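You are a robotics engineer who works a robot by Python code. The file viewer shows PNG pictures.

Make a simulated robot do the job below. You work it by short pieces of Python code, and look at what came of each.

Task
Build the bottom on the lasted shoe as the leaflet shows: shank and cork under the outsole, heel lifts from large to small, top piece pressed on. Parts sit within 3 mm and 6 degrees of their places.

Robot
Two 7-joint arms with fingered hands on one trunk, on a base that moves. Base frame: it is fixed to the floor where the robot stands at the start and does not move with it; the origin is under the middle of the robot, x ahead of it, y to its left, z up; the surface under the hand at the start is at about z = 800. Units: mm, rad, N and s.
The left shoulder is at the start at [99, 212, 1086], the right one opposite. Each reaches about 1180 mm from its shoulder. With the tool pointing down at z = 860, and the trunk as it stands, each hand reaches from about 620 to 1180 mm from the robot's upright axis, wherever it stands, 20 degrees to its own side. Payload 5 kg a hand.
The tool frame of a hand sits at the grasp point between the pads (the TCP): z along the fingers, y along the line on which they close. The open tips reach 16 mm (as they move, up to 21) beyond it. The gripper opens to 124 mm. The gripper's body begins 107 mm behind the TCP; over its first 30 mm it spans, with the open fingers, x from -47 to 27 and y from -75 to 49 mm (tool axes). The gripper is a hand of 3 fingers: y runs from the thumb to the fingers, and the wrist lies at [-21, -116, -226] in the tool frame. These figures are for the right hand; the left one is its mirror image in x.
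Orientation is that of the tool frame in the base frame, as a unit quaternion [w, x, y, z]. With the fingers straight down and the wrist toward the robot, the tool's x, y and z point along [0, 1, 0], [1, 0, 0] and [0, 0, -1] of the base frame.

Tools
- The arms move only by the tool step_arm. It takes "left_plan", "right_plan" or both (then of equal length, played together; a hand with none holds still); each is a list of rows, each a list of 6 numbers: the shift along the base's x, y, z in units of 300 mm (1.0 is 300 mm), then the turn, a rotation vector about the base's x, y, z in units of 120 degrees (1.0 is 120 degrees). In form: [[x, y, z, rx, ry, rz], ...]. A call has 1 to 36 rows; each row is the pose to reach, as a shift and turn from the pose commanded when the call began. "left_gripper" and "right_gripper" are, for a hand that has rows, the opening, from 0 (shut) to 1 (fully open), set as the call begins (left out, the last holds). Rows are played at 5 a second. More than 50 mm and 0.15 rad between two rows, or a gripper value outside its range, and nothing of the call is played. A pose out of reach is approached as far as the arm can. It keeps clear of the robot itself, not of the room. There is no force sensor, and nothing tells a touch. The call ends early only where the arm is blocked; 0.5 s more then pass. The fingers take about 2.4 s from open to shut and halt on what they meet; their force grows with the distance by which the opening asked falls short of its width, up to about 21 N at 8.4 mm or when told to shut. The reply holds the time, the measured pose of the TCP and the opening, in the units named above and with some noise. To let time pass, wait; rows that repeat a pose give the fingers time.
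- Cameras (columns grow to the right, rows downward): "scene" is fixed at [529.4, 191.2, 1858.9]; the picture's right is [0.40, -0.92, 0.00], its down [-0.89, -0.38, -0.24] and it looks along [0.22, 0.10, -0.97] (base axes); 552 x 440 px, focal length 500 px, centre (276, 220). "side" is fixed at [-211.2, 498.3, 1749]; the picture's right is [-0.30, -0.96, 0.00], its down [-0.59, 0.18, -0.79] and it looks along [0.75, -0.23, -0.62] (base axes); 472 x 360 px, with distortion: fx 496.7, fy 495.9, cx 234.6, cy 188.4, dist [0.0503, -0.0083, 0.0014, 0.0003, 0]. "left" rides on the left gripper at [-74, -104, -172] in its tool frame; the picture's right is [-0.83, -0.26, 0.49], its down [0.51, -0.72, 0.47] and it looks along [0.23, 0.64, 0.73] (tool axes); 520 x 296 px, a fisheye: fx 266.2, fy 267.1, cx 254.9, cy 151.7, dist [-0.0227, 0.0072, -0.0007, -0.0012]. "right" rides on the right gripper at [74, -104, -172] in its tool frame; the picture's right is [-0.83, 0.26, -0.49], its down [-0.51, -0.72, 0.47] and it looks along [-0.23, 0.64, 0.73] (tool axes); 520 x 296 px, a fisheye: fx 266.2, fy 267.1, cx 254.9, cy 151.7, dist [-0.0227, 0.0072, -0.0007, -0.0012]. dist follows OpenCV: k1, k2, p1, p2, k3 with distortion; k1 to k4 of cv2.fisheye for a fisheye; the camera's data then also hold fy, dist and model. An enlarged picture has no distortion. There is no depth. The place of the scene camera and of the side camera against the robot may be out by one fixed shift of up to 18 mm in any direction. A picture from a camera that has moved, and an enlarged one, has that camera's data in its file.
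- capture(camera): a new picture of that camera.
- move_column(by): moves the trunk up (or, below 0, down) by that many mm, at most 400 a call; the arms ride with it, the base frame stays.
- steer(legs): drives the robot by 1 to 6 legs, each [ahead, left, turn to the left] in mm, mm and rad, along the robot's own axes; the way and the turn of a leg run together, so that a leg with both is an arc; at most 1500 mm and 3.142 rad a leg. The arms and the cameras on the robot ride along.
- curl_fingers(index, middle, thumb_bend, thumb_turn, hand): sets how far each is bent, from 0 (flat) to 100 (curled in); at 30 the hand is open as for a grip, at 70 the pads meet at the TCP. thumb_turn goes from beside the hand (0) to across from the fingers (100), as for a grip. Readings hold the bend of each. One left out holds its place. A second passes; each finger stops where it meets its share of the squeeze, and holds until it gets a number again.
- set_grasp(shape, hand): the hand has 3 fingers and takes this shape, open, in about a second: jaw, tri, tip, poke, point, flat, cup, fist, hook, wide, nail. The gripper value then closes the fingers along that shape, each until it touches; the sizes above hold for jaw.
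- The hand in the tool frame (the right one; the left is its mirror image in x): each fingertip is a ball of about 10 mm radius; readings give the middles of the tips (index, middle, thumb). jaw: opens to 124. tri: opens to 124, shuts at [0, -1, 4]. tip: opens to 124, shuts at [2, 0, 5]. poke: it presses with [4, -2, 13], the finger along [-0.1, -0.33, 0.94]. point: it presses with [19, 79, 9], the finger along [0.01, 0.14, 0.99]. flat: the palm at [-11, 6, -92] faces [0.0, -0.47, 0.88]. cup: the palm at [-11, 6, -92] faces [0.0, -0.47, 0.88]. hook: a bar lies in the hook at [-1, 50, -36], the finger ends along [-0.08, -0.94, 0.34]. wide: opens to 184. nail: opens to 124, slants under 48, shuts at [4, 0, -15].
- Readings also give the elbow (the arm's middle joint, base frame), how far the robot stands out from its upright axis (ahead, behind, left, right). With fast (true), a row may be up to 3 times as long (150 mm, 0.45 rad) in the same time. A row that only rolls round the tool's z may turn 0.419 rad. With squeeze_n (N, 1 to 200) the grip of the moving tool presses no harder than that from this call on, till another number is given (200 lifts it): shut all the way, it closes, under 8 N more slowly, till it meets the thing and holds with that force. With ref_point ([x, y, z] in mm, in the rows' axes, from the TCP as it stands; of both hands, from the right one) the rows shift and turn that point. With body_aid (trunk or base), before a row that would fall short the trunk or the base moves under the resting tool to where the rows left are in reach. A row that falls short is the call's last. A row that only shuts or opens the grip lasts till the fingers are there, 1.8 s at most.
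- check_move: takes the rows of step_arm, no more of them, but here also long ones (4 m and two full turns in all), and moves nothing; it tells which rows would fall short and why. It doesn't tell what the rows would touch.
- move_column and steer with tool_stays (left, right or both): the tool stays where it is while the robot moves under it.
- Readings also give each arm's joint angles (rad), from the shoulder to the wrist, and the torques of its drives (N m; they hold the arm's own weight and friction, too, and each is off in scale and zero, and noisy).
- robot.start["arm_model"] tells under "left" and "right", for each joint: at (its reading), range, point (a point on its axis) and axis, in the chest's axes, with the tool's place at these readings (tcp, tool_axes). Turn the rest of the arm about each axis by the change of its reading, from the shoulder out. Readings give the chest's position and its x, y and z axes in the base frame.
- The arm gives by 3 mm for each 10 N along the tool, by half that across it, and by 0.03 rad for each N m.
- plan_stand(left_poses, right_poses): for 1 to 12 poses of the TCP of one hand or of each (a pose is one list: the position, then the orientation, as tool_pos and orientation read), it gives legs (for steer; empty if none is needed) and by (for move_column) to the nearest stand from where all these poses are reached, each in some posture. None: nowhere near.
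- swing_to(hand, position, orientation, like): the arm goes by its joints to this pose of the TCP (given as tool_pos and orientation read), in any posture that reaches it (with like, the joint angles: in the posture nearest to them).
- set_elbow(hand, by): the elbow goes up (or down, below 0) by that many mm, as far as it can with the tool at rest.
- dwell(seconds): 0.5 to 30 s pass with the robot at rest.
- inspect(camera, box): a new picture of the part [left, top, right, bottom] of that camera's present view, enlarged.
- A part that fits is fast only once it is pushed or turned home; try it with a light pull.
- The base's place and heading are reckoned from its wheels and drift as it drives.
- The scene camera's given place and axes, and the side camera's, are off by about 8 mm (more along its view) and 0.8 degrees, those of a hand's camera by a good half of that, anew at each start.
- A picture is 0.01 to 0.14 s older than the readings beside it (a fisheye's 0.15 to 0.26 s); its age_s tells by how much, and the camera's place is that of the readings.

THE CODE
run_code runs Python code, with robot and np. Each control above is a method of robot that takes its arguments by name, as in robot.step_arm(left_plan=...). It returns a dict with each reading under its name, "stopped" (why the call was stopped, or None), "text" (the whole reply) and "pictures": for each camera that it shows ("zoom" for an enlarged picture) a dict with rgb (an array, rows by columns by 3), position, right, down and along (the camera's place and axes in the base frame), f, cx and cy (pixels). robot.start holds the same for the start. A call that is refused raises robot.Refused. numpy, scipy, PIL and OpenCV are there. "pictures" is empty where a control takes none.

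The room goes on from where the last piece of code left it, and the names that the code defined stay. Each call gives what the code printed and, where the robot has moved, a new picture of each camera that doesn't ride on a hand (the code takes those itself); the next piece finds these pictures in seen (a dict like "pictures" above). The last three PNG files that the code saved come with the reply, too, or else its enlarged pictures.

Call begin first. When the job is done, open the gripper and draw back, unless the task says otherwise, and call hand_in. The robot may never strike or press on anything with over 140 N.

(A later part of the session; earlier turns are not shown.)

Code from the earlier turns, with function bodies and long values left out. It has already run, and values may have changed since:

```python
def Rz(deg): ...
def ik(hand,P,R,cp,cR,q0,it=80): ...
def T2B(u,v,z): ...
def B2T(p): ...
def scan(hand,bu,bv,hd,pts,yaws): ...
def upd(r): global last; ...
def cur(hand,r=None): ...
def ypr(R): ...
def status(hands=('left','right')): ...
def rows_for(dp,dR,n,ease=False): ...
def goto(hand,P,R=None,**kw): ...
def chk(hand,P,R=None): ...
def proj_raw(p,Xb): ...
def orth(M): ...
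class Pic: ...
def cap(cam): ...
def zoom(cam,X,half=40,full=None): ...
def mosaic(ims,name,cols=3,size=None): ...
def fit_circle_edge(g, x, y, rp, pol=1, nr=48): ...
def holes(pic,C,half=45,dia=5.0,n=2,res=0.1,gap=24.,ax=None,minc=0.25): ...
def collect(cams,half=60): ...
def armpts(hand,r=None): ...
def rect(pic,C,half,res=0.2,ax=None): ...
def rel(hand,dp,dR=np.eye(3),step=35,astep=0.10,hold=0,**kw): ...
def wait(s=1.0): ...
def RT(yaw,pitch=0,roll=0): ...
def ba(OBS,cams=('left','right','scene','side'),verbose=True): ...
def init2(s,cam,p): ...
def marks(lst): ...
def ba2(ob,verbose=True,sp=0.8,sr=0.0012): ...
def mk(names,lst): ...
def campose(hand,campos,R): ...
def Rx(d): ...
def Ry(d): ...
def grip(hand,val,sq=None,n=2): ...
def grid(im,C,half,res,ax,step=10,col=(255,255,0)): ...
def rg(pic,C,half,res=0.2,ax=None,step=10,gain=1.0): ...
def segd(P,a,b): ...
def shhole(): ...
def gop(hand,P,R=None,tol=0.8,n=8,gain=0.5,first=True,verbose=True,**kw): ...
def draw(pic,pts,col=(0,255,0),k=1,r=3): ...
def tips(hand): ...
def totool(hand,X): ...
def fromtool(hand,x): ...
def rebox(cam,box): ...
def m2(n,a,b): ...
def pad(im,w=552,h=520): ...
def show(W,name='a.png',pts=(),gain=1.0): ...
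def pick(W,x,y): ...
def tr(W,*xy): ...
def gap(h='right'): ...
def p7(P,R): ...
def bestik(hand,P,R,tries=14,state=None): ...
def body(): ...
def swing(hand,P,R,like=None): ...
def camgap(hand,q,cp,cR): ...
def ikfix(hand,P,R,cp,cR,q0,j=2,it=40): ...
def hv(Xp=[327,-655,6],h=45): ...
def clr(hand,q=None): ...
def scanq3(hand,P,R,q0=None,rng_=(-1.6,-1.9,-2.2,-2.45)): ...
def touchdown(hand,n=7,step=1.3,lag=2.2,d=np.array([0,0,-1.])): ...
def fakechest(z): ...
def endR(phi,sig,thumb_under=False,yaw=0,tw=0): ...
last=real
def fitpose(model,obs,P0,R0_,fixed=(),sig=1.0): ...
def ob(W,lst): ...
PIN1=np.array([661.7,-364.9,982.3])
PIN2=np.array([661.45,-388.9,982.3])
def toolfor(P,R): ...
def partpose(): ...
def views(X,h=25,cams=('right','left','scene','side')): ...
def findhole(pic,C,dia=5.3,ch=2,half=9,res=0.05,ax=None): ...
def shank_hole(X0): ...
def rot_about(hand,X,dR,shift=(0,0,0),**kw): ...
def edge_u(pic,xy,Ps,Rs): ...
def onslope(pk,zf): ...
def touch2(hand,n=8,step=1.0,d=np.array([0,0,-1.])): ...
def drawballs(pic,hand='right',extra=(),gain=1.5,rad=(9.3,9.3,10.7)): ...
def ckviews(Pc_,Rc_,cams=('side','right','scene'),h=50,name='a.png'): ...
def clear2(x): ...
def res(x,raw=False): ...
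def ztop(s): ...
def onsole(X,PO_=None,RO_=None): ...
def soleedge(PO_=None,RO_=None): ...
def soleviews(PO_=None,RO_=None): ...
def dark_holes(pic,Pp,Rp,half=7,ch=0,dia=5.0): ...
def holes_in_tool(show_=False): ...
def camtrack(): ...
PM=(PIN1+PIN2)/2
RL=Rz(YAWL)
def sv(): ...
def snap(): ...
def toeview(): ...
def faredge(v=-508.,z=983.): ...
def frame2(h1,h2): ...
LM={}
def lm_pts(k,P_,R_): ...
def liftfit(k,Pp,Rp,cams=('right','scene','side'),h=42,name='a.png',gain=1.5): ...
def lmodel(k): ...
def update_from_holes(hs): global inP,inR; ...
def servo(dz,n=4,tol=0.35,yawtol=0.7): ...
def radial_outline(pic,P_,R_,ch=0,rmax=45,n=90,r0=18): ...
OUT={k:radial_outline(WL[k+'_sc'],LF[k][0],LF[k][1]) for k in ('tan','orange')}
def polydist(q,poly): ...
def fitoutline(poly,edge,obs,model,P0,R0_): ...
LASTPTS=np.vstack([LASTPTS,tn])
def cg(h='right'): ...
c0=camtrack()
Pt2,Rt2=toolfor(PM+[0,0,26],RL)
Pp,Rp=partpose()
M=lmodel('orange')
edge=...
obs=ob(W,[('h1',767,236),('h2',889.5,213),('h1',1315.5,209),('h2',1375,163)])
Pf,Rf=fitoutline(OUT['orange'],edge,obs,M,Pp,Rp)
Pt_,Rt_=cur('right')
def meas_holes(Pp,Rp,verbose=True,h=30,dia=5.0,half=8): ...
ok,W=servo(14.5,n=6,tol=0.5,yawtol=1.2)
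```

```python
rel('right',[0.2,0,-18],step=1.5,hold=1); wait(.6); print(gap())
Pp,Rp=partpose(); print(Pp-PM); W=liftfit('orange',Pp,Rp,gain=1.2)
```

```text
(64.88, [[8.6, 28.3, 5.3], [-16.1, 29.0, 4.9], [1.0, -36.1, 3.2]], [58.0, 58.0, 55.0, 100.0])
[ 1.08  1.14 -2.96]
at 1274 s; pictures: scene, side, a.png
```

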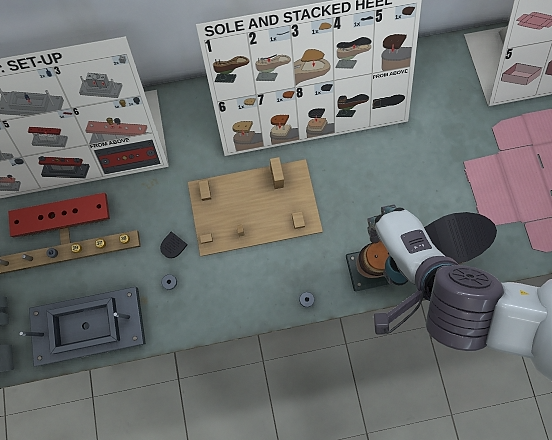

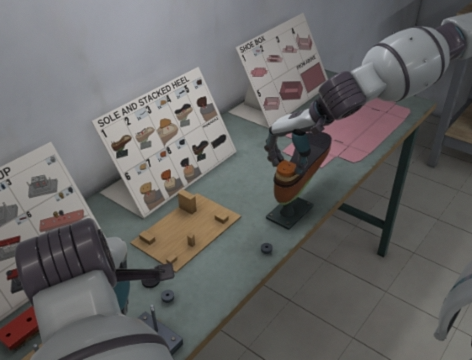

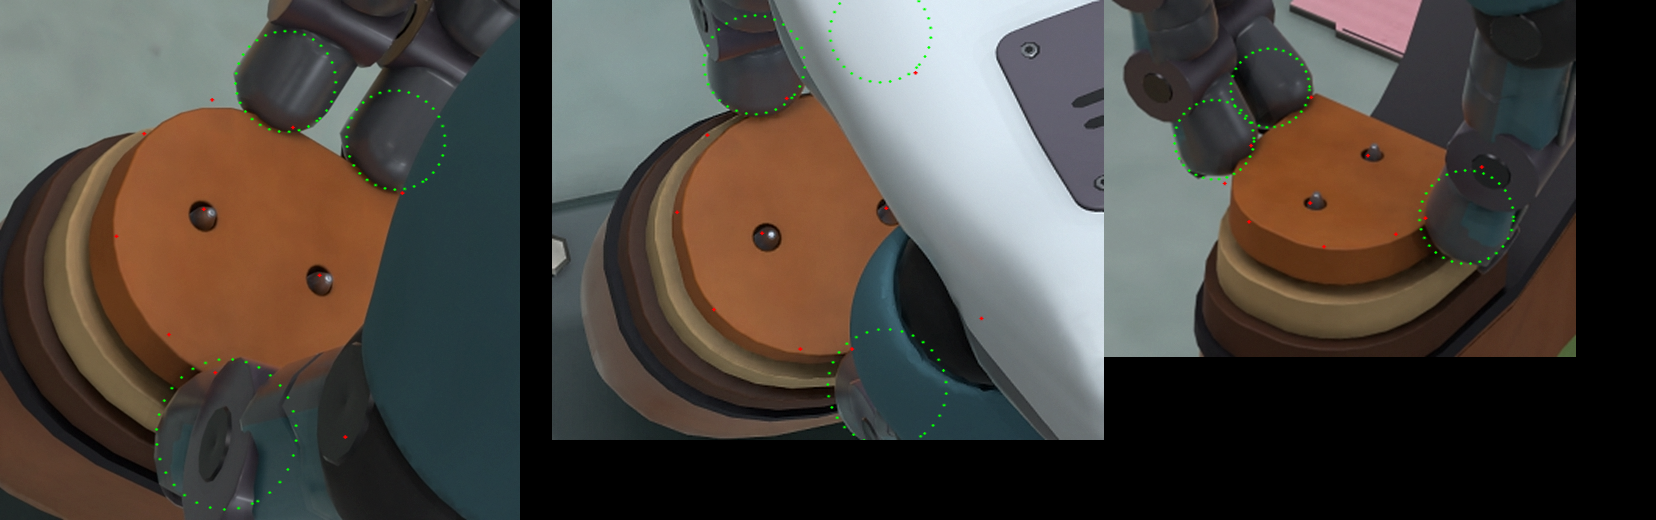

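```python
rel('right',[0,0,-1.5],hold=1)
grip('right',0.5,n=5); wait(.5)
rel('right',[0,0,40],step=10); rel('right',[0,0,55],step=25)
goto('right',[760,-470,1090],RT(0)); 
rel('left',[-20,70,0]); wait(.5); status()
W=views(PM+[0,0,-15],45,cams=('scene','side'))
W['t1']=zoom('scene',[797,5,807],38); W['t2']=zoom('side',[797,5,807],38)
show(W,gain=1.4,pts=lm_pts('orange',np.r_[PM[:2],976.7],RL))
# leaflet step 8 again
p=rebox('scene',[303,80,337,140]); mosaic([p.rgb],'b.png',1)
```

```text
left P [ 540.92  328.56 1121.5 ] ypr [-39.83   0.08   0.08] open 0.0 elbow [  35.97  503.18 1286.5 ] q [ 1.16  1.76 -0.46  1.93  2.06 -1.1  -0.47]
right P [ 761.29 -468.79 1089.  ] ypr [ 0.06 -0.16 -0.3 ] open 60.1 elbow [ 307.44 -776.37 1335.1 ] q [ 2.6   0.99 -2.    1.84  1.33 -1.07  0.93]
at 1282 s; pictures: scene, side, a.png, b.png
```

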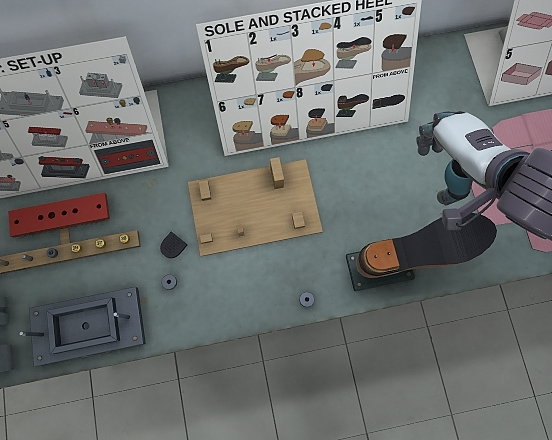

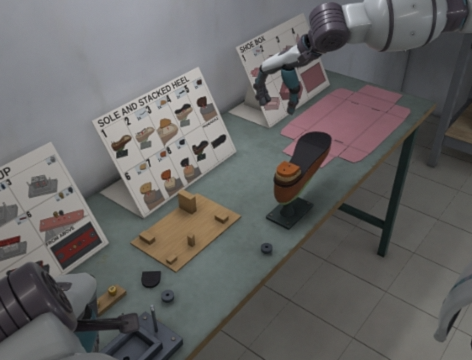

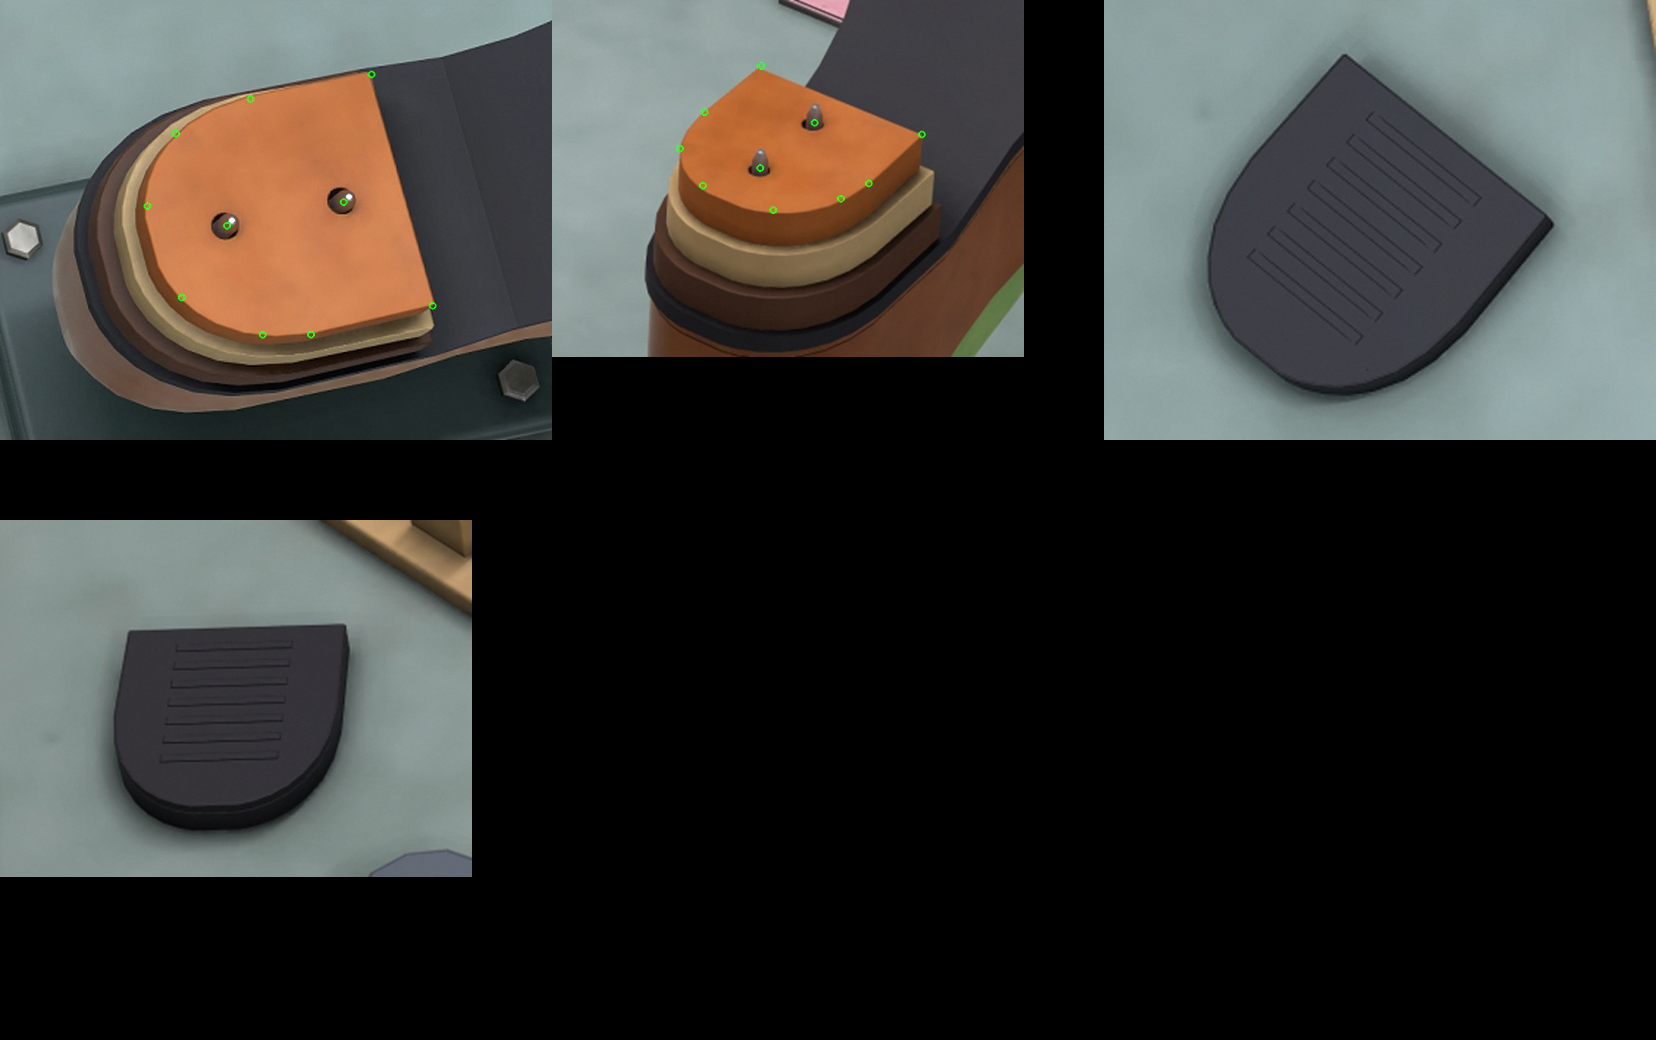

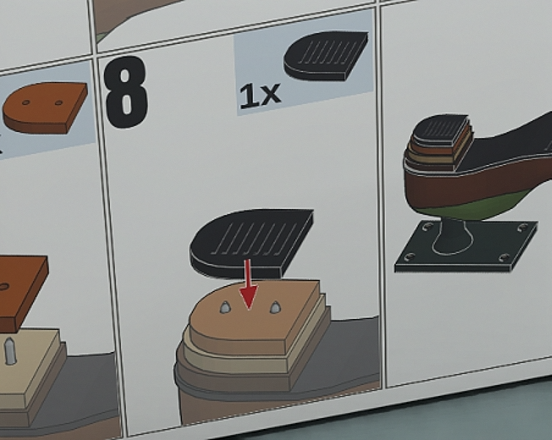

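```python
cf,e1=tr(W,(1345,55),(129,631)); cn,e2=tr(W,(1546,216),(345,625)); print(cf,e1,cn,e2,np.linalg.norm(cf-cn))
ribs={'r1f':((1373,112),(178,643)),'r1n':((1481,198),(292,641)),'r7f':((1248,257),(160,762)),'r7n':((1356,343),(277,758))}
for k,v in ribs.items(): print(k,tr(W,*v))
zt=(cf[2]+cn[2])/2
d=cf-cn; yt=np.degrees(np.arctan2(d[1],d[0])); RTp=Rz(yt); mid=(cf+cn)/2; print(yt,zt)
p=W['t1']
def loc(x,y,z=zt): return (RTp.T@(p.onz(x-1104+.5,y+.5,z)-mid))[:2].round(2)
for q in [(1208,262),(1216,303),(1236,339),(1262,361),(1289,379),(1326,387),(1366,383),(1401,368),(1438,346),(1466,313),(1250,162),(1222,205),(1373,112),(1481,198),(1248,257),(1356,343)]: print(q,loc(*q))
for k in ('tan','orange'): print(k,OUT[k][:,1].min().round(2),OUT[k][:,1].max().round(2),OUT[k][:,0].min().round(2),OUT[k][:,0].max().round(2))
WT=W
```

```text
[826.92   6.04 807.79] [0.29 0.29] [792.43 -22.59 807.72] [0.15 0.15] 44.81860589845519
r1f (array([815.82,   2.74, 808.74]), array([0.13, 0.13]))
r1n (array([797.69, -12.46, 808.15]), array([0.22, 0.22]))
r7f (array([795.83,  27.26, 808.12]), array([0.16, 0.16]))
r7n (array([777.66,  11.93, 808.05]), array([0.16, 0.16]))
39.69286987648347 807.7514022754805
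(1208, 262) [16.68 40.98]
(1216, 303) [11.   45.38]
(1236, 339) [ 4.34 47.89]
(1262, 361) [-1.52 48.  ]
(1289, 379) [-7.06 47.5 ]
(1326, 387) [-12.79  44.7 ]
(1366, 383) [-17.57  40.07]
(1401, 368) [-20.48  34.55]
(1438, 346) [-22.88  27.92]
(1466, 313) [-22.88  20.81]
(1250, 162) [22.48 23.8 ]
(1222, 205) [21.29 32.24]
(1373, 112) [11.93  4.52]
(1481, 198) [-12.01   4.44]
(1248, 257) [11.99 36.2 ]
(1356, 343) [-11.81  36.01]
tan -26.16 30.38 -26.8 26.8
orange -24.39 26.98 -24.4 24.6
at 1282 s; pictures: none, as the robot has not moved
```

```python
orr=np.array(lm_pts('orange',np.r_[PM[:2],976.5],RL)); LASTPTS=np.vstack([LASTPTS,orr])
P_=mid+RTp@[0,23,0]; P_[2]=807.8; R_=RTp
TM={'cf':[22.4,-23,0],'cn':[-22.4,-23,0],'r1f':[11.95,-18.5,.4],'r1n':[-11.95,-18.5,.4],'r7f':[11.9,13.1,.4],'r7n':[-11.9,13.1,.4]}
half=np.array([[22.4,-23],[22.8,-2],[22.7,4.5],[21.0,10.3],[17.2,17.5],[12,22.1],[6.5,24.6],[0,25.0]])
OUT['top']=np.vstack([half,half[-2::-1]*[-1,1]])
LM['top']=np.vstack([[22.4,-23],[-22.4,-23],OUT['top'][1:-1],[[11.95,-18.5],[-11.95,-18.5],[11.9,13.1],[-11.9,13.1]]])
Rb=RT(yt,-1.0,0); Pb=P_+R_@[1.5,-3.0,0]; Pb[2]=815.6
scanq3('right',Pb,Rb,rng_=(-1.9,))
goto('right',[790,-200,1080],RT(30),right_gripper=0.45)
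goto('right',Pb+[0,0,150],Rb); print(clr('right'),cg(),last['right_joint angles'])
gop('right',Pb+[0,0,18],Rb,n=3,step=20); print(clr('right'),gap())
W=views(P_,50,cams=('right','scene','side'))
mosaic([pad(drawballs(p,gain=1.6,extra=lm_pts('top',P_,R_))) for p in W.values()],'a.png',3)
print([(R_.T@(t-P_)).round(1) for t in tips('right')])
```

```text
True [ 2.06  0.2  -1.9   1.38  1.14 -0.69  0.76] elbow [ 524. -456. 1182.] {'fore': 80, 'drum': 212, 'hand': 238, 'cam': 273} 110
{'fore': 190, 'drum': 277, 'hand': 287, 'cam': 322} 110 [2.283, 0.22, -1.895, 1.456, 1.381, -0.756, 0.705]
it 2 err [0.49 0.23 0.1 ] [-0.21  0.22 -0.08]
{'fore': 104, 'drum': 219, 'hand': 243, 'cam': 278} (77.55, [[8.7, 37.7, 5.1], [-16.3, 37.7, 5.0], [-0.3, -39.3, 3.2]], [52.0, 52.0, 52.0, 100.0])
[array([39.8,  5.5, 21.3]), array([ 39.8, -19.5,  21.4]), array([-37.2,  -3.4,  22.2])]
at 1292 s; pictures: scene, side, a.png
```

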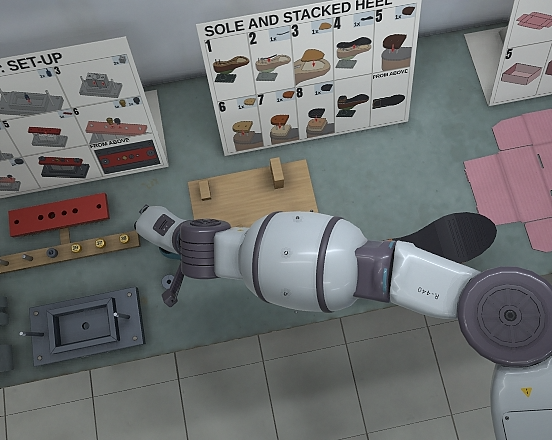

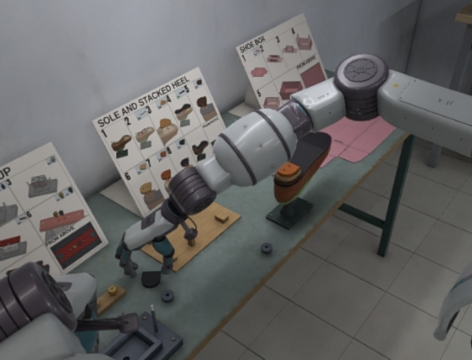

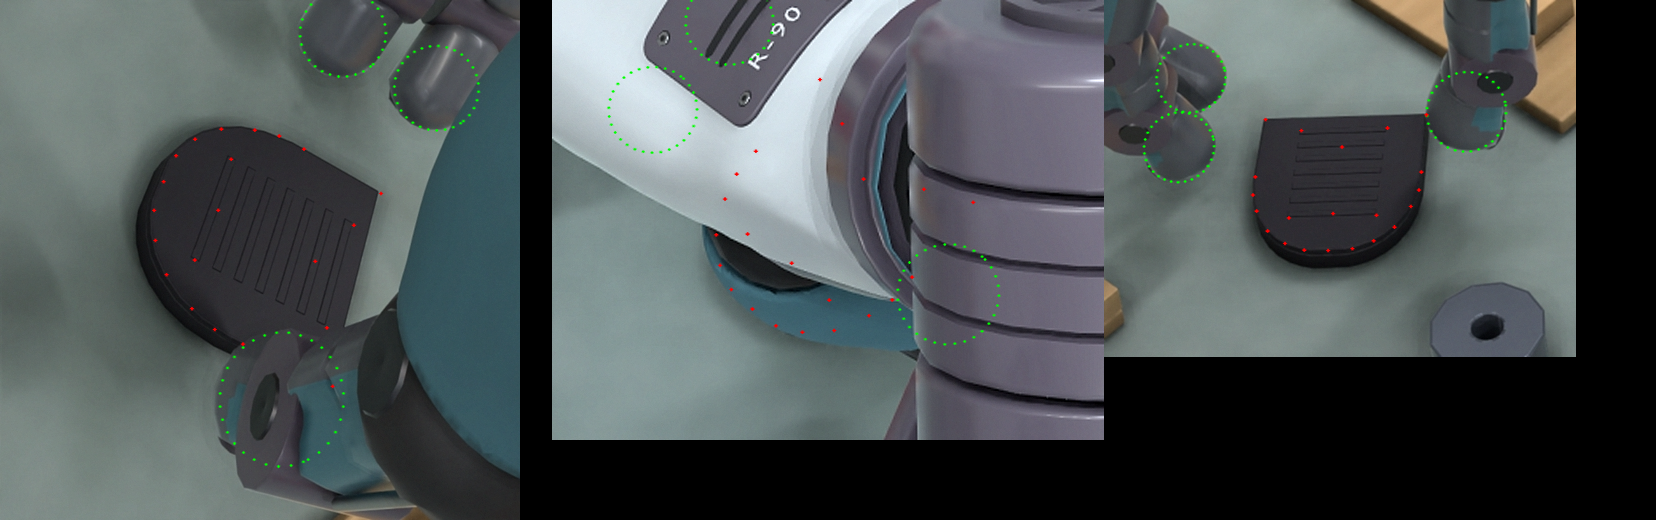

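```python
Pb=P_+R_@[0.3,-3.0,0]; Pb[2]=815.6
gop('right',Pb+[0,0,4],Rb,n=3,step=5,tol=0.7)
f0=np.array(last['right_fingertips'])
for i in range(9):
    touch2('right',n=1,step=0.8); ch=np.abs(np.array(last['right_fingertips'])-f0).max(1)
    if cur('right')[0][2]<815.0 or (ch>0.05).sum()>=2: break
W=views(P_,45,cams=('right','side'))
mosaic([pad(drawballs(p,gain=1.6,extra=lm_pts('top',P_,R_))) for p in W.values()],'a.png',3)
print([(R_.T@(t-P_)).round(1) for t in tips('right')],ch)
```

```text
it 2 err [ 0.07 -0.26 -0.3 ] [-0.2   0.06 -0.08]
0 [797.19   6.32 818.5 ] [0. 0. 0.] [51.77 -0.3   0.89]
0 [796.16   6.06 818.4 ] [0. 0. 0.] [51.83 -0.34  0.67]
0 [796.16   6.06 818.4 ] [0. 0. 0.] [50.07 -0.45  1.06]
0 [796.97   6.35 815.5 ] [0. 0. 0.] [52.67 -0.31  1.12]
0 [796.54   5.55 815.8 ] [0. 0. 0.] [51.97 -0.36  0.54]
0 [796.41   5.89 816.2 ] [0.  0.  1.5] [49.05 -0.44  0.6 ]
0 [797.1    5.66 815.3 ] [0.  0.  1.3] [49.5  -0.25  0.71]
0 [796.49   5.83 815.8 ] [0. 0. 1.] [48.09 -0.15  0.5 ]
0 [795.9   5.5 816.5] [0.7 0.  1.9] [48.08 -0.23  0.56]
[array([35.3,  5.3,  4.2]), array([ 35.9, -20. ,   4.2]), array([-40.8,  -3.2,   5.4])] [0.7 0.  0.6]
at 1305 s; pictures: scene, side, a.png
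```

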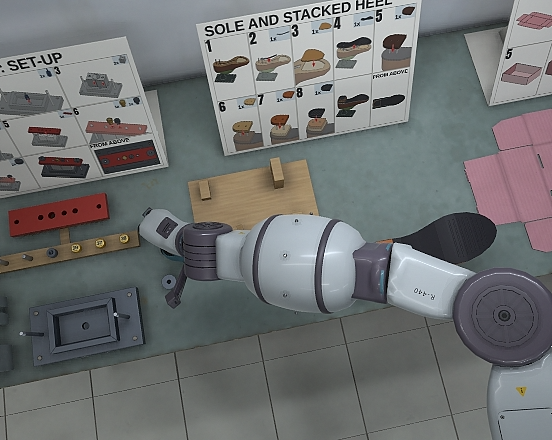

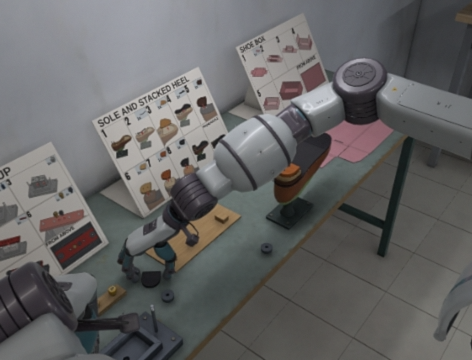

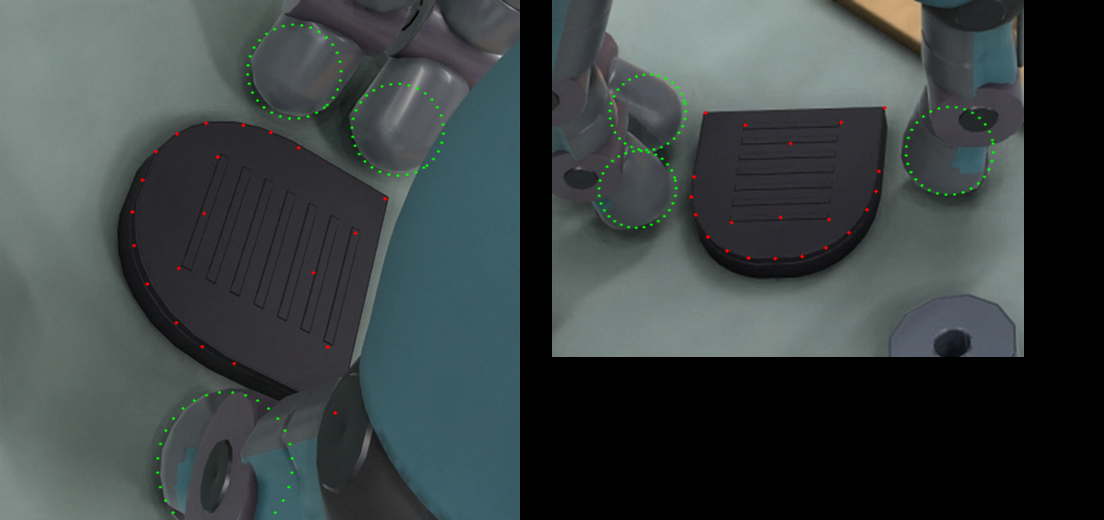

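```python
rel('right',R_@[1.0,0,0]+[0,0,1.2],hold=1); wait(.5); print(cur('right')[0])
grip('right',0.0,sq=6,n=10); wait(1.0); print(gap(),cur('right')[0],[(R_.T@(t-P_)).round(1) for t in tips('right')])
W=liftfit('top',P_,R_,cams=('right','side'),h=38,name='b.png',gain=1.7)
rel('right',[0,0,8],step=2,hold=1); wait(.6); print(gap(),cur('right')[0])
ims=[]
for i in range(3):
    for c in('right','side'): ims.append(pad(drawballs(zoom(c,P_+[0,0,6],38),gain=1.7)))
    if i<2: wait(4); print(gap())
mosaic([ims[0],ims[2],ims[4],ims[1],ims[3],ims[5]],'a.png',3)
```

```text
[798.15   7.72 817.  ]
(60.35, [[9.1, 23.9, 5.4], [-15.8, 25.2, 4.7], [-0.1, -35.7, 3.1]], [61.0, 60.0, 57.0, 100.0]) [797.72   6.56 816.9 ] [array([24.3,  5.1,  4. ]), array([ 25.5, -19.8,   4.7]), array([-35.4,  -4. ,   5.6])]
(44.22, [[9.4, 18.8, 3.9], [-15.4, 22.1, 4.6], [0.0, -24.4, 2.9]], [65.0, 62.0, 60.0, 100.0]) [797.11   8.68 823.7 ]
(44.22, [[9.4, 18.8, 3.9], [-15.4, 22.1, 4.6], [0.0, -24.4, 2.9]], [65.0, 62.0, 60.0, 100.0])
(44.22, [[9.4, 18.8, 3.9], [-15.4, 22.1, 4.6], [0.0, -24.4, 2.9]], [65.0, 62.0, 60.0, 100.0])
at 1320 s; pictures: scene, side, b.png, a.png
```

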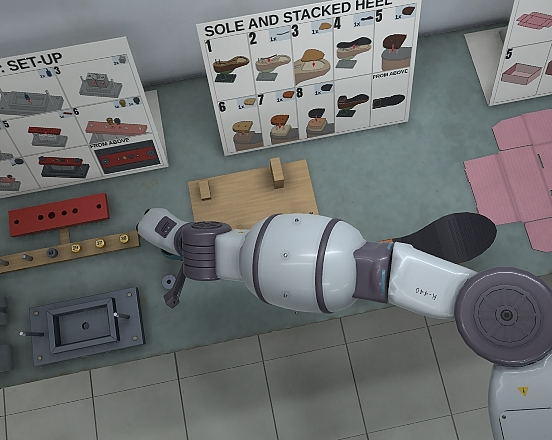

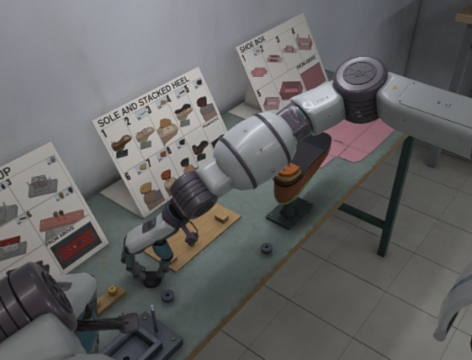

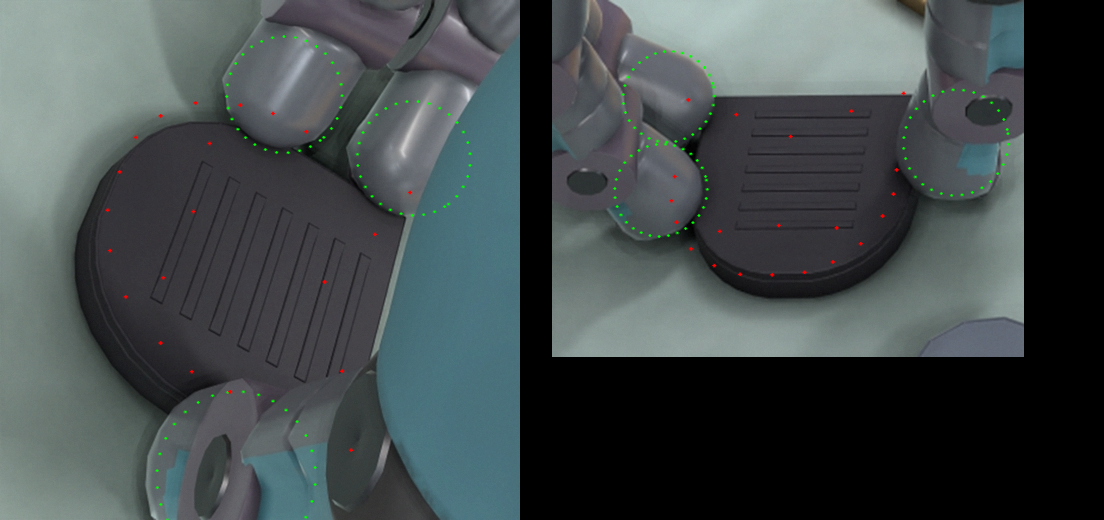

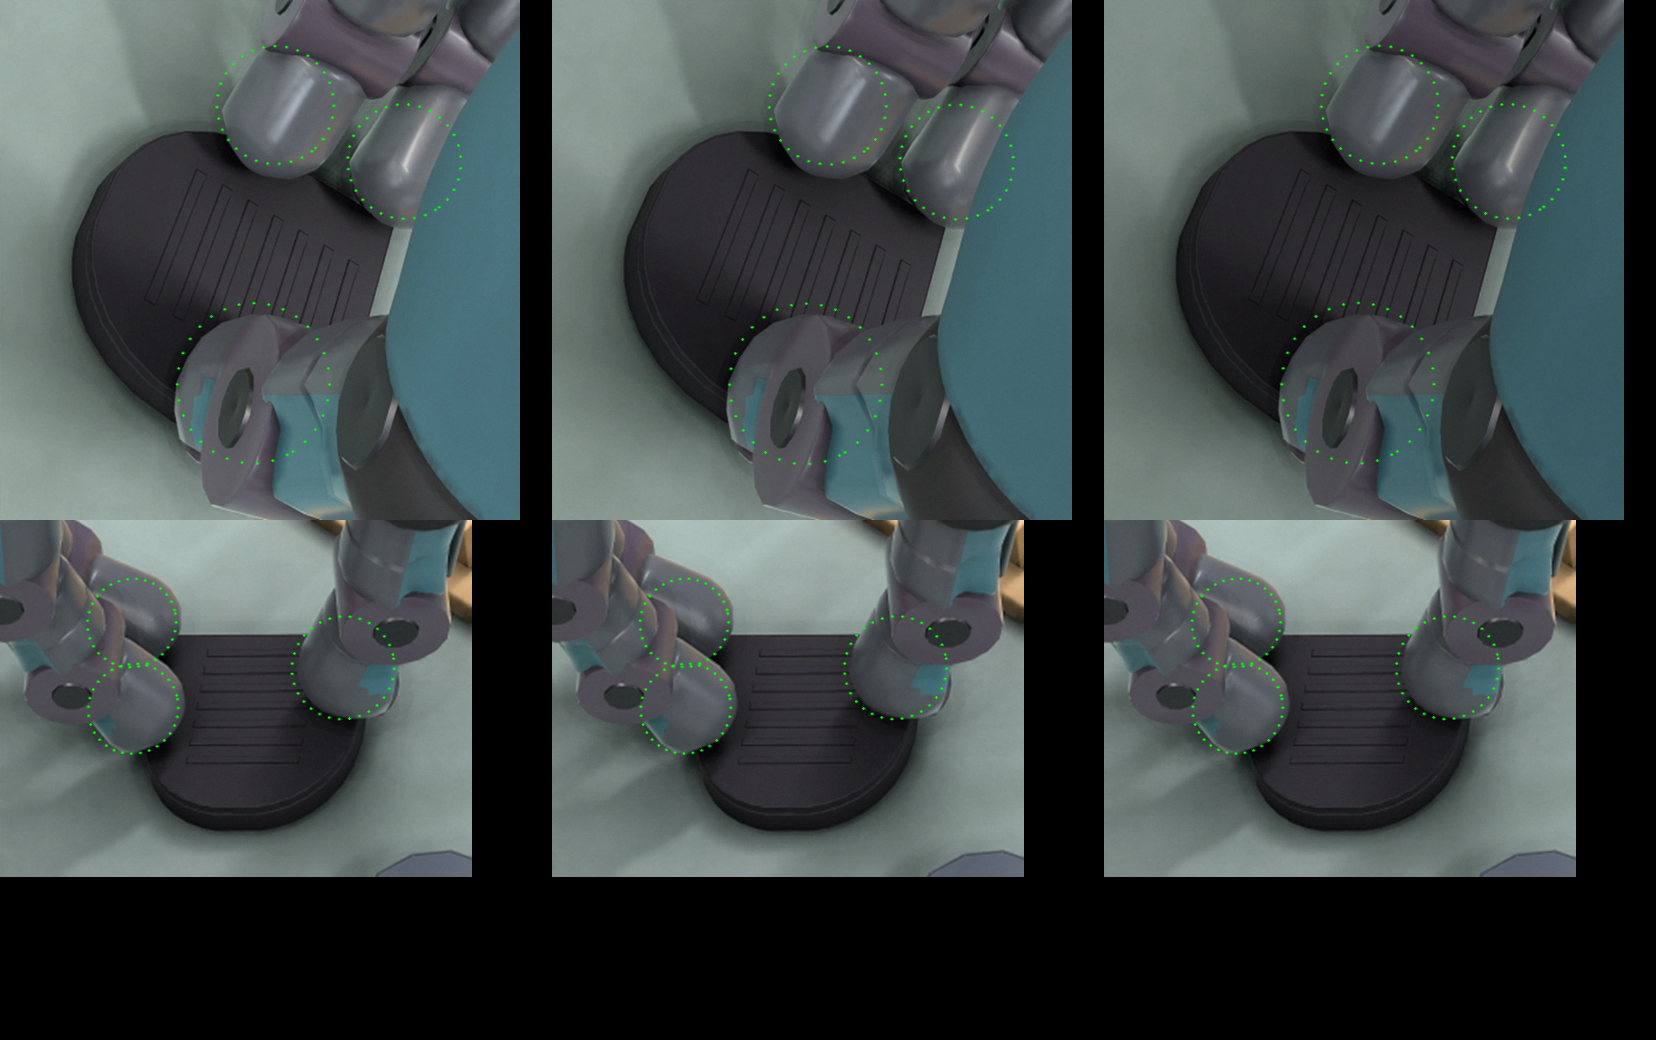

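```python
grip('right',0.45,n=5); rel('right',[0,0,45],step=10)
upd(robot.set_grasp(shape='nail',hand='right')); wait(.5)
ims=[]
for op in (58,52,48,44,36):
    grip('right',op/124,sq=6,n=6); wait(.5); print(op,last['right_opening'],gap())
    ims.append(pad(drawballs(zoom('side',cur('right')[0]+[0,0,0],50),gain=1.7)))
mosaic(ims,'a.png',3)
```

```text
58 58.5 (77.92, [[1.2, 39.1, -6.1], [-12.8, -4.7, -54.8], [1.2, -38.8, -7.7]], [56.0, 93.0, 44.0, 100.0])
52 52.3 (72.91, [[1.6, 36.2, -11.1], [-12.8, -4.2, -56.8], [2.0, -36.7, -12.5]], [60.0, 93.0, 43.0, 100.0])
48 48.1 (68.31, [[2.6, 34.5, -15.6], [-12.8, -4.2, -56.8], [1.9, -33.8, -16.1]], [64.0, 93.0, 44.0, 100.0])
44 44.3 (65.21, [[3.1, 32.1, -14.5], [-12.6, -3.7, -55.9], [2.9, -33.1, -15.7]], [66.0, 93.0, 47.0, 100.0])
36 34.9 (57.12, [[4.0, 28.7, -14.3], [-13.9, -3.6, -57.5], [3.2, -28.4, -15.6]], [70.0, 93.0, 50.0, 100.0])
at 1338 s; pictures: scene, side, a.png
```

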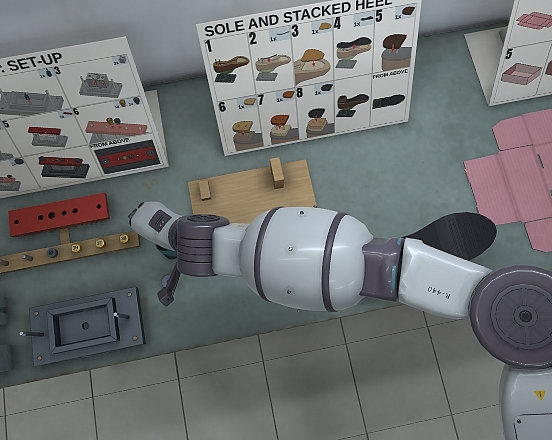

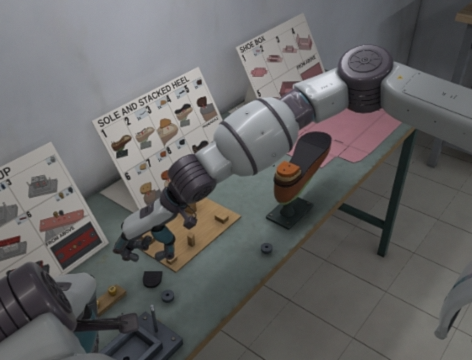

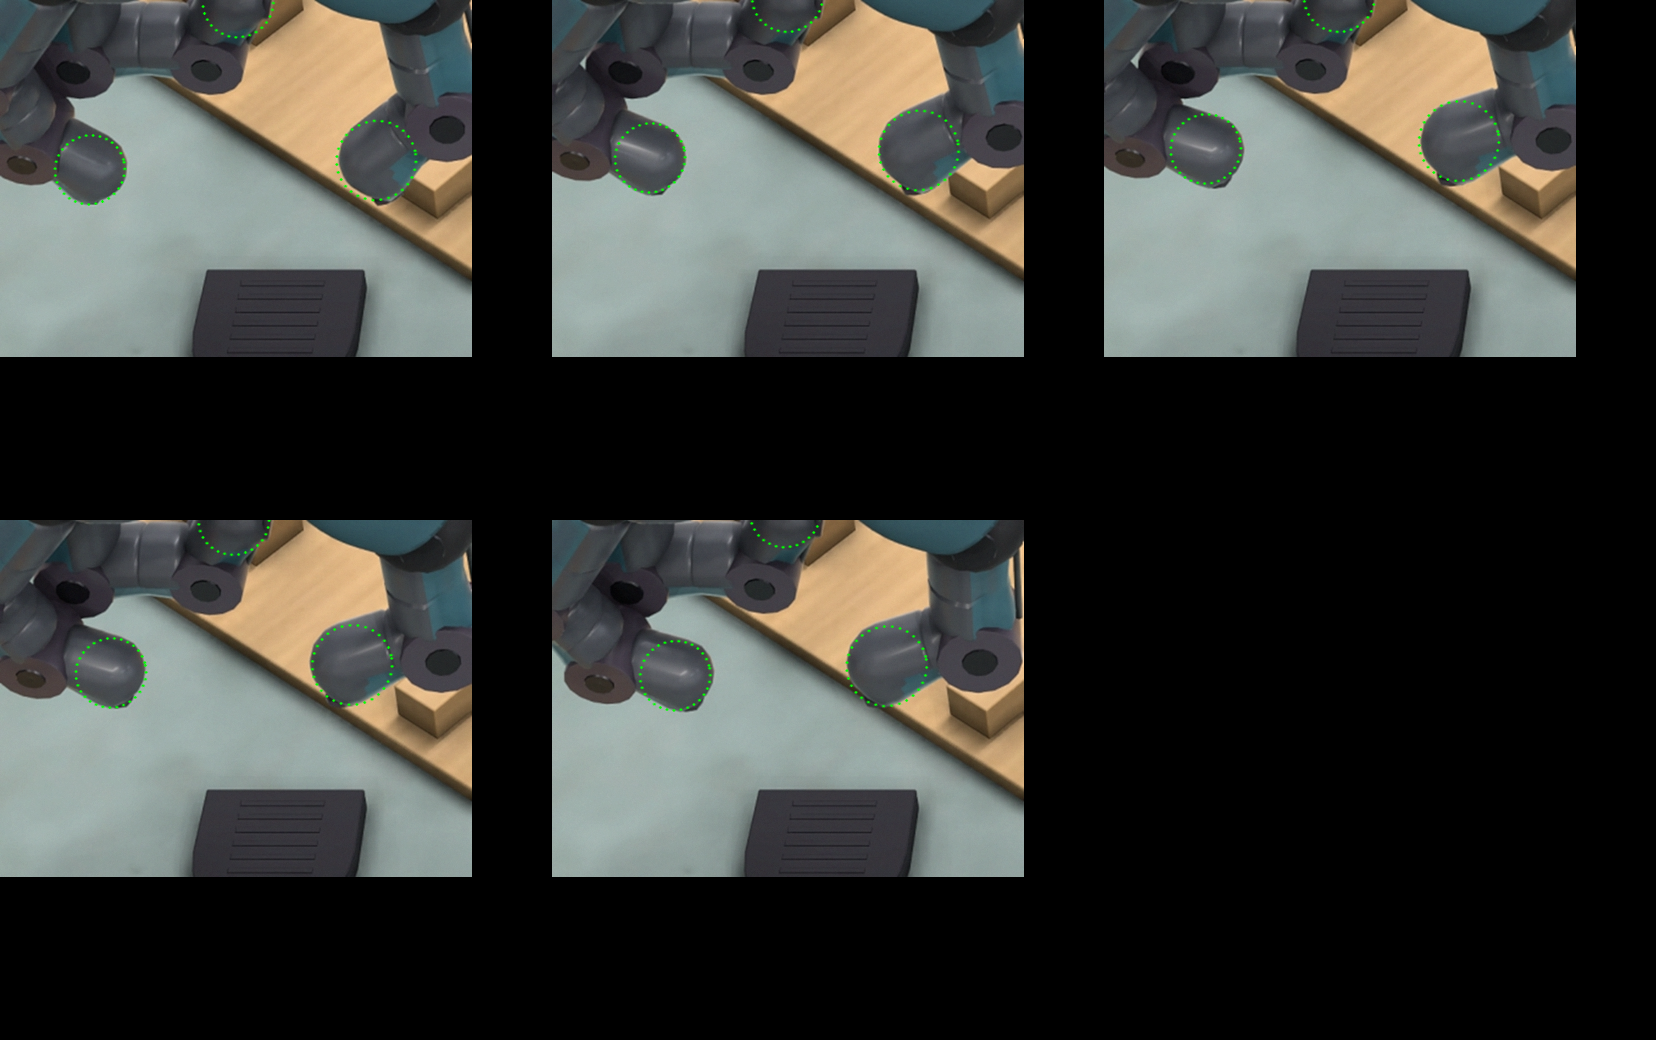

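```python
grip('right',48/124,n=5); wait(.5)
W=views(P_+R_@[-4,0,0],40,cams=('side','right')); show(W,gain=1.7)
```

```text
at 1340 s; pictures: scene, side, a.png
```

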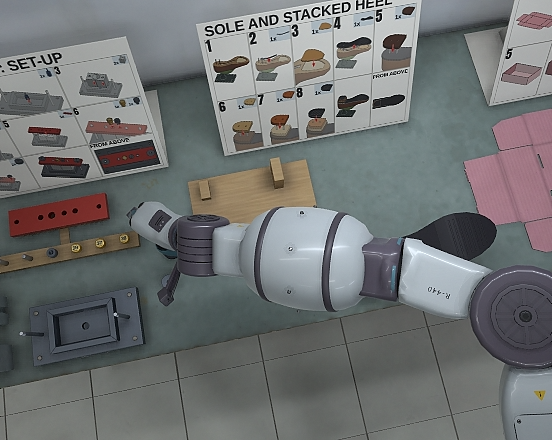

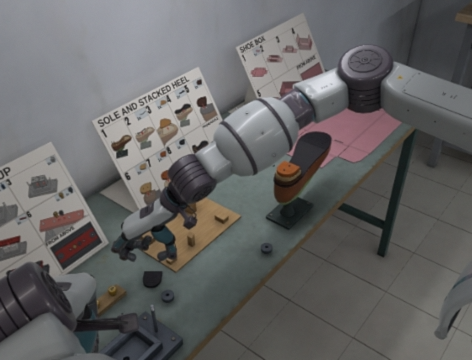

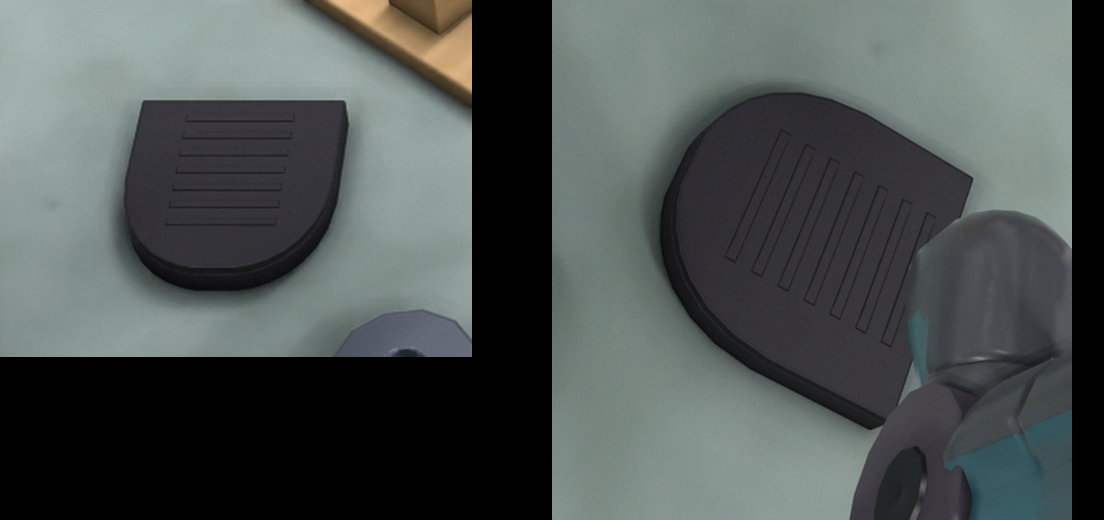

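```python
cf=W['side'].onz(143.5,101,807.8); cn=W['side'].onz(345.5,101,807.8); d=cf-cn; yt=np.degrees(np.arctan2(d[1],d[0])); R_=Rz(yt); P_=(cf+cn)/2+R_@[0,23,0]; print(P_,yt,np.linalg.norm(d))
Rb=RT(yt); Pb=P_+R_@[0,-0.9-3.2,0]; Pb[2]=797.0
gop('right',Pb+[0,0,18],Rb,n=3,step=12,tol=0.7)
gop('right',Pb+[0,0,4],Rb,n=3,step=5,tol=0.7); print(clr('right'))
W=views(P_,45,cams=('right','side'))
ims=[pad(drawballs(p,gain=1.6,extra=lm_pts('top',P_,R_))) for p in W.values()]
print([(R_.T@(t-P_)).round(1) for t in tips('right')])
for i in range(9):
    if touch2('right',n=1,step=0.8): break
    if cur('right')[0][2]<794.5: break
W=views(P_,45,cams=('right','side'))
ims+=[pad(drawballs(p,gain=1.6,extra=lm_pts('top',P_,R_))) for p in W.values()]
mosaic(ims,'a.png',2)
print([(R_.T@(t-P_)).round(1) for t in tips('right')])
```

```text
[792.76   7.49 807.8 ] 37.42184040518755 45.09793083181396
it 1 err [-0.34  0.   -0.3 ] [-0.    0.16 -0.01]
it 2 err [-0.77  1.15  0.1 ] [-0.07 -0.25 -0.01]
{'fore': 85, 'drum': 210, 'hand': 235, 'cam': 270}
[array([33.3,  0.4,  7. ]), array([ -3.7, -16.4,  50.8]), array([-34.3,   0.3,   9.2])]
0 [795.05   3.91 798.6 ] [0. 0. 0.] [52.2  -0.27  0.84]
0 [795.05   3.91 798.5 ] [0. 0. 0.] [52.53 -0.52  0.71]
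0 [795.99   3.87 797.7 ] [0. 0. 0.] [51.2  -0.35  0.91]
0 [794.     4.14 797.9 ] [0. 0. 0.] [51.93 -0.39  0.88]
0 [794.56   4.61 797.3 ] [0. 0. 0.] [50.27 -0.33  0.72]
0 [794.83   4.3  795.8 ] [1.1 0.  0. ] [49.83 -0.35  0.71]
[array([33.9, -1.3,  2.7]), array([ -4.5, -17.4,  45.5]), array([-34.8,  -0.7,   3.6])]
at 1354 s; pictures: scene, side, a.png
```

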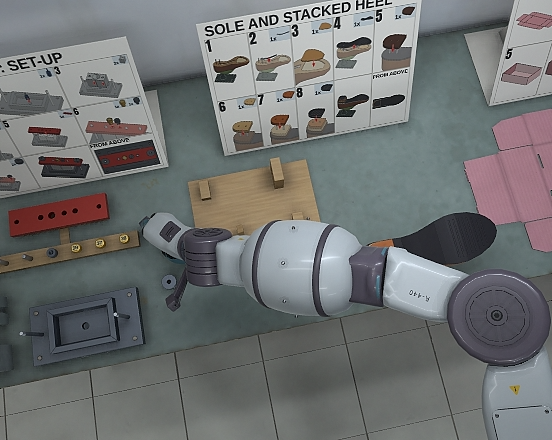

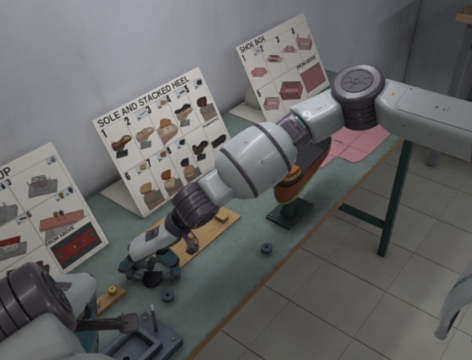

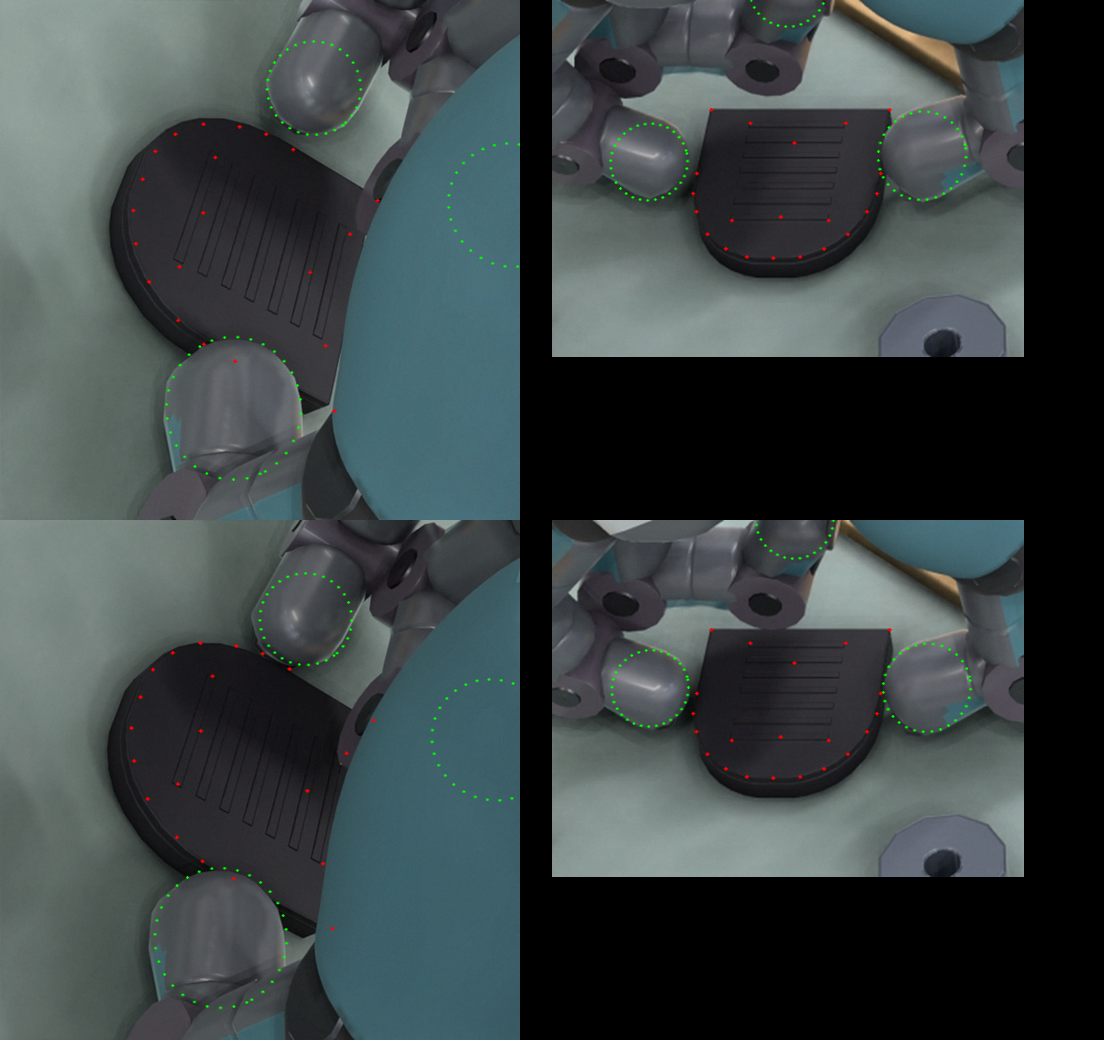

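```python
rel('right',[0,0,2.8],hold=1); wait(.6); print(cur('right')[0])
grip('right',0.0,sq=5,n=10); wait(1.0); print(gap(),cur('right')[0],[(R_.T@(t-P_)).round(1) for t in tips('right')])
W=liftfit('top',P_,R_,cams=('right','side'),h=38,name='b.png',gain=1.7)
rel('right',[0,0,10],step=2,hold=1); wait(.6); print(gap(),cur('right')[0])
ims=[]
for i in range(3):
    for c in('right','side'): ims.append(pad(drawballs(zoom(c,P_+[0,0,6],38),gain=1.7)))
    if i<2: wait(4); print(gap())
mosaic([ims[0],ims[2],ims[4],ims[1],ims[3],ims[5]],'a.png',3)
```

```text
[793.57   5.64 797.6 ]
(60.86, [[4.2, 29.1, -14.2], [-12.7, -3.4, -67.2], [2.9, -31.7, -16.5]], [69.0, 99.0, 50.0, 100.0]) [794.29   3.33 798.3 ] [array([27.7,  0. ,  4.9]), array([ -5.2, -16.6,  57.7]), array([-33.1,  -1.2,   6.8])]
(60.86, [[4.2, 29.1, -14.2], [-12.7, -3.4, -67.2], [2.9, -31.7, -16.5]], [69.0, 99.0, 50.0, 100.0]) [794.62   5.05 808.2 ]
(60.2, [[3.7, 29.2, -15.6], [-13.0, -2.4, -69.7], [3.8, -31.0, -16.1]], [69.0, 100.0, 50.0, 100.0])
(60.2, [[3.7, 29.2, -15.6], [-13.0, -2.4, -69.7], [3.8, -31.0, -16.1]], [69.0, 100.0, 50.0, 100.0])
at 1369 s; pictures: scene, side, b.png, a.png
```

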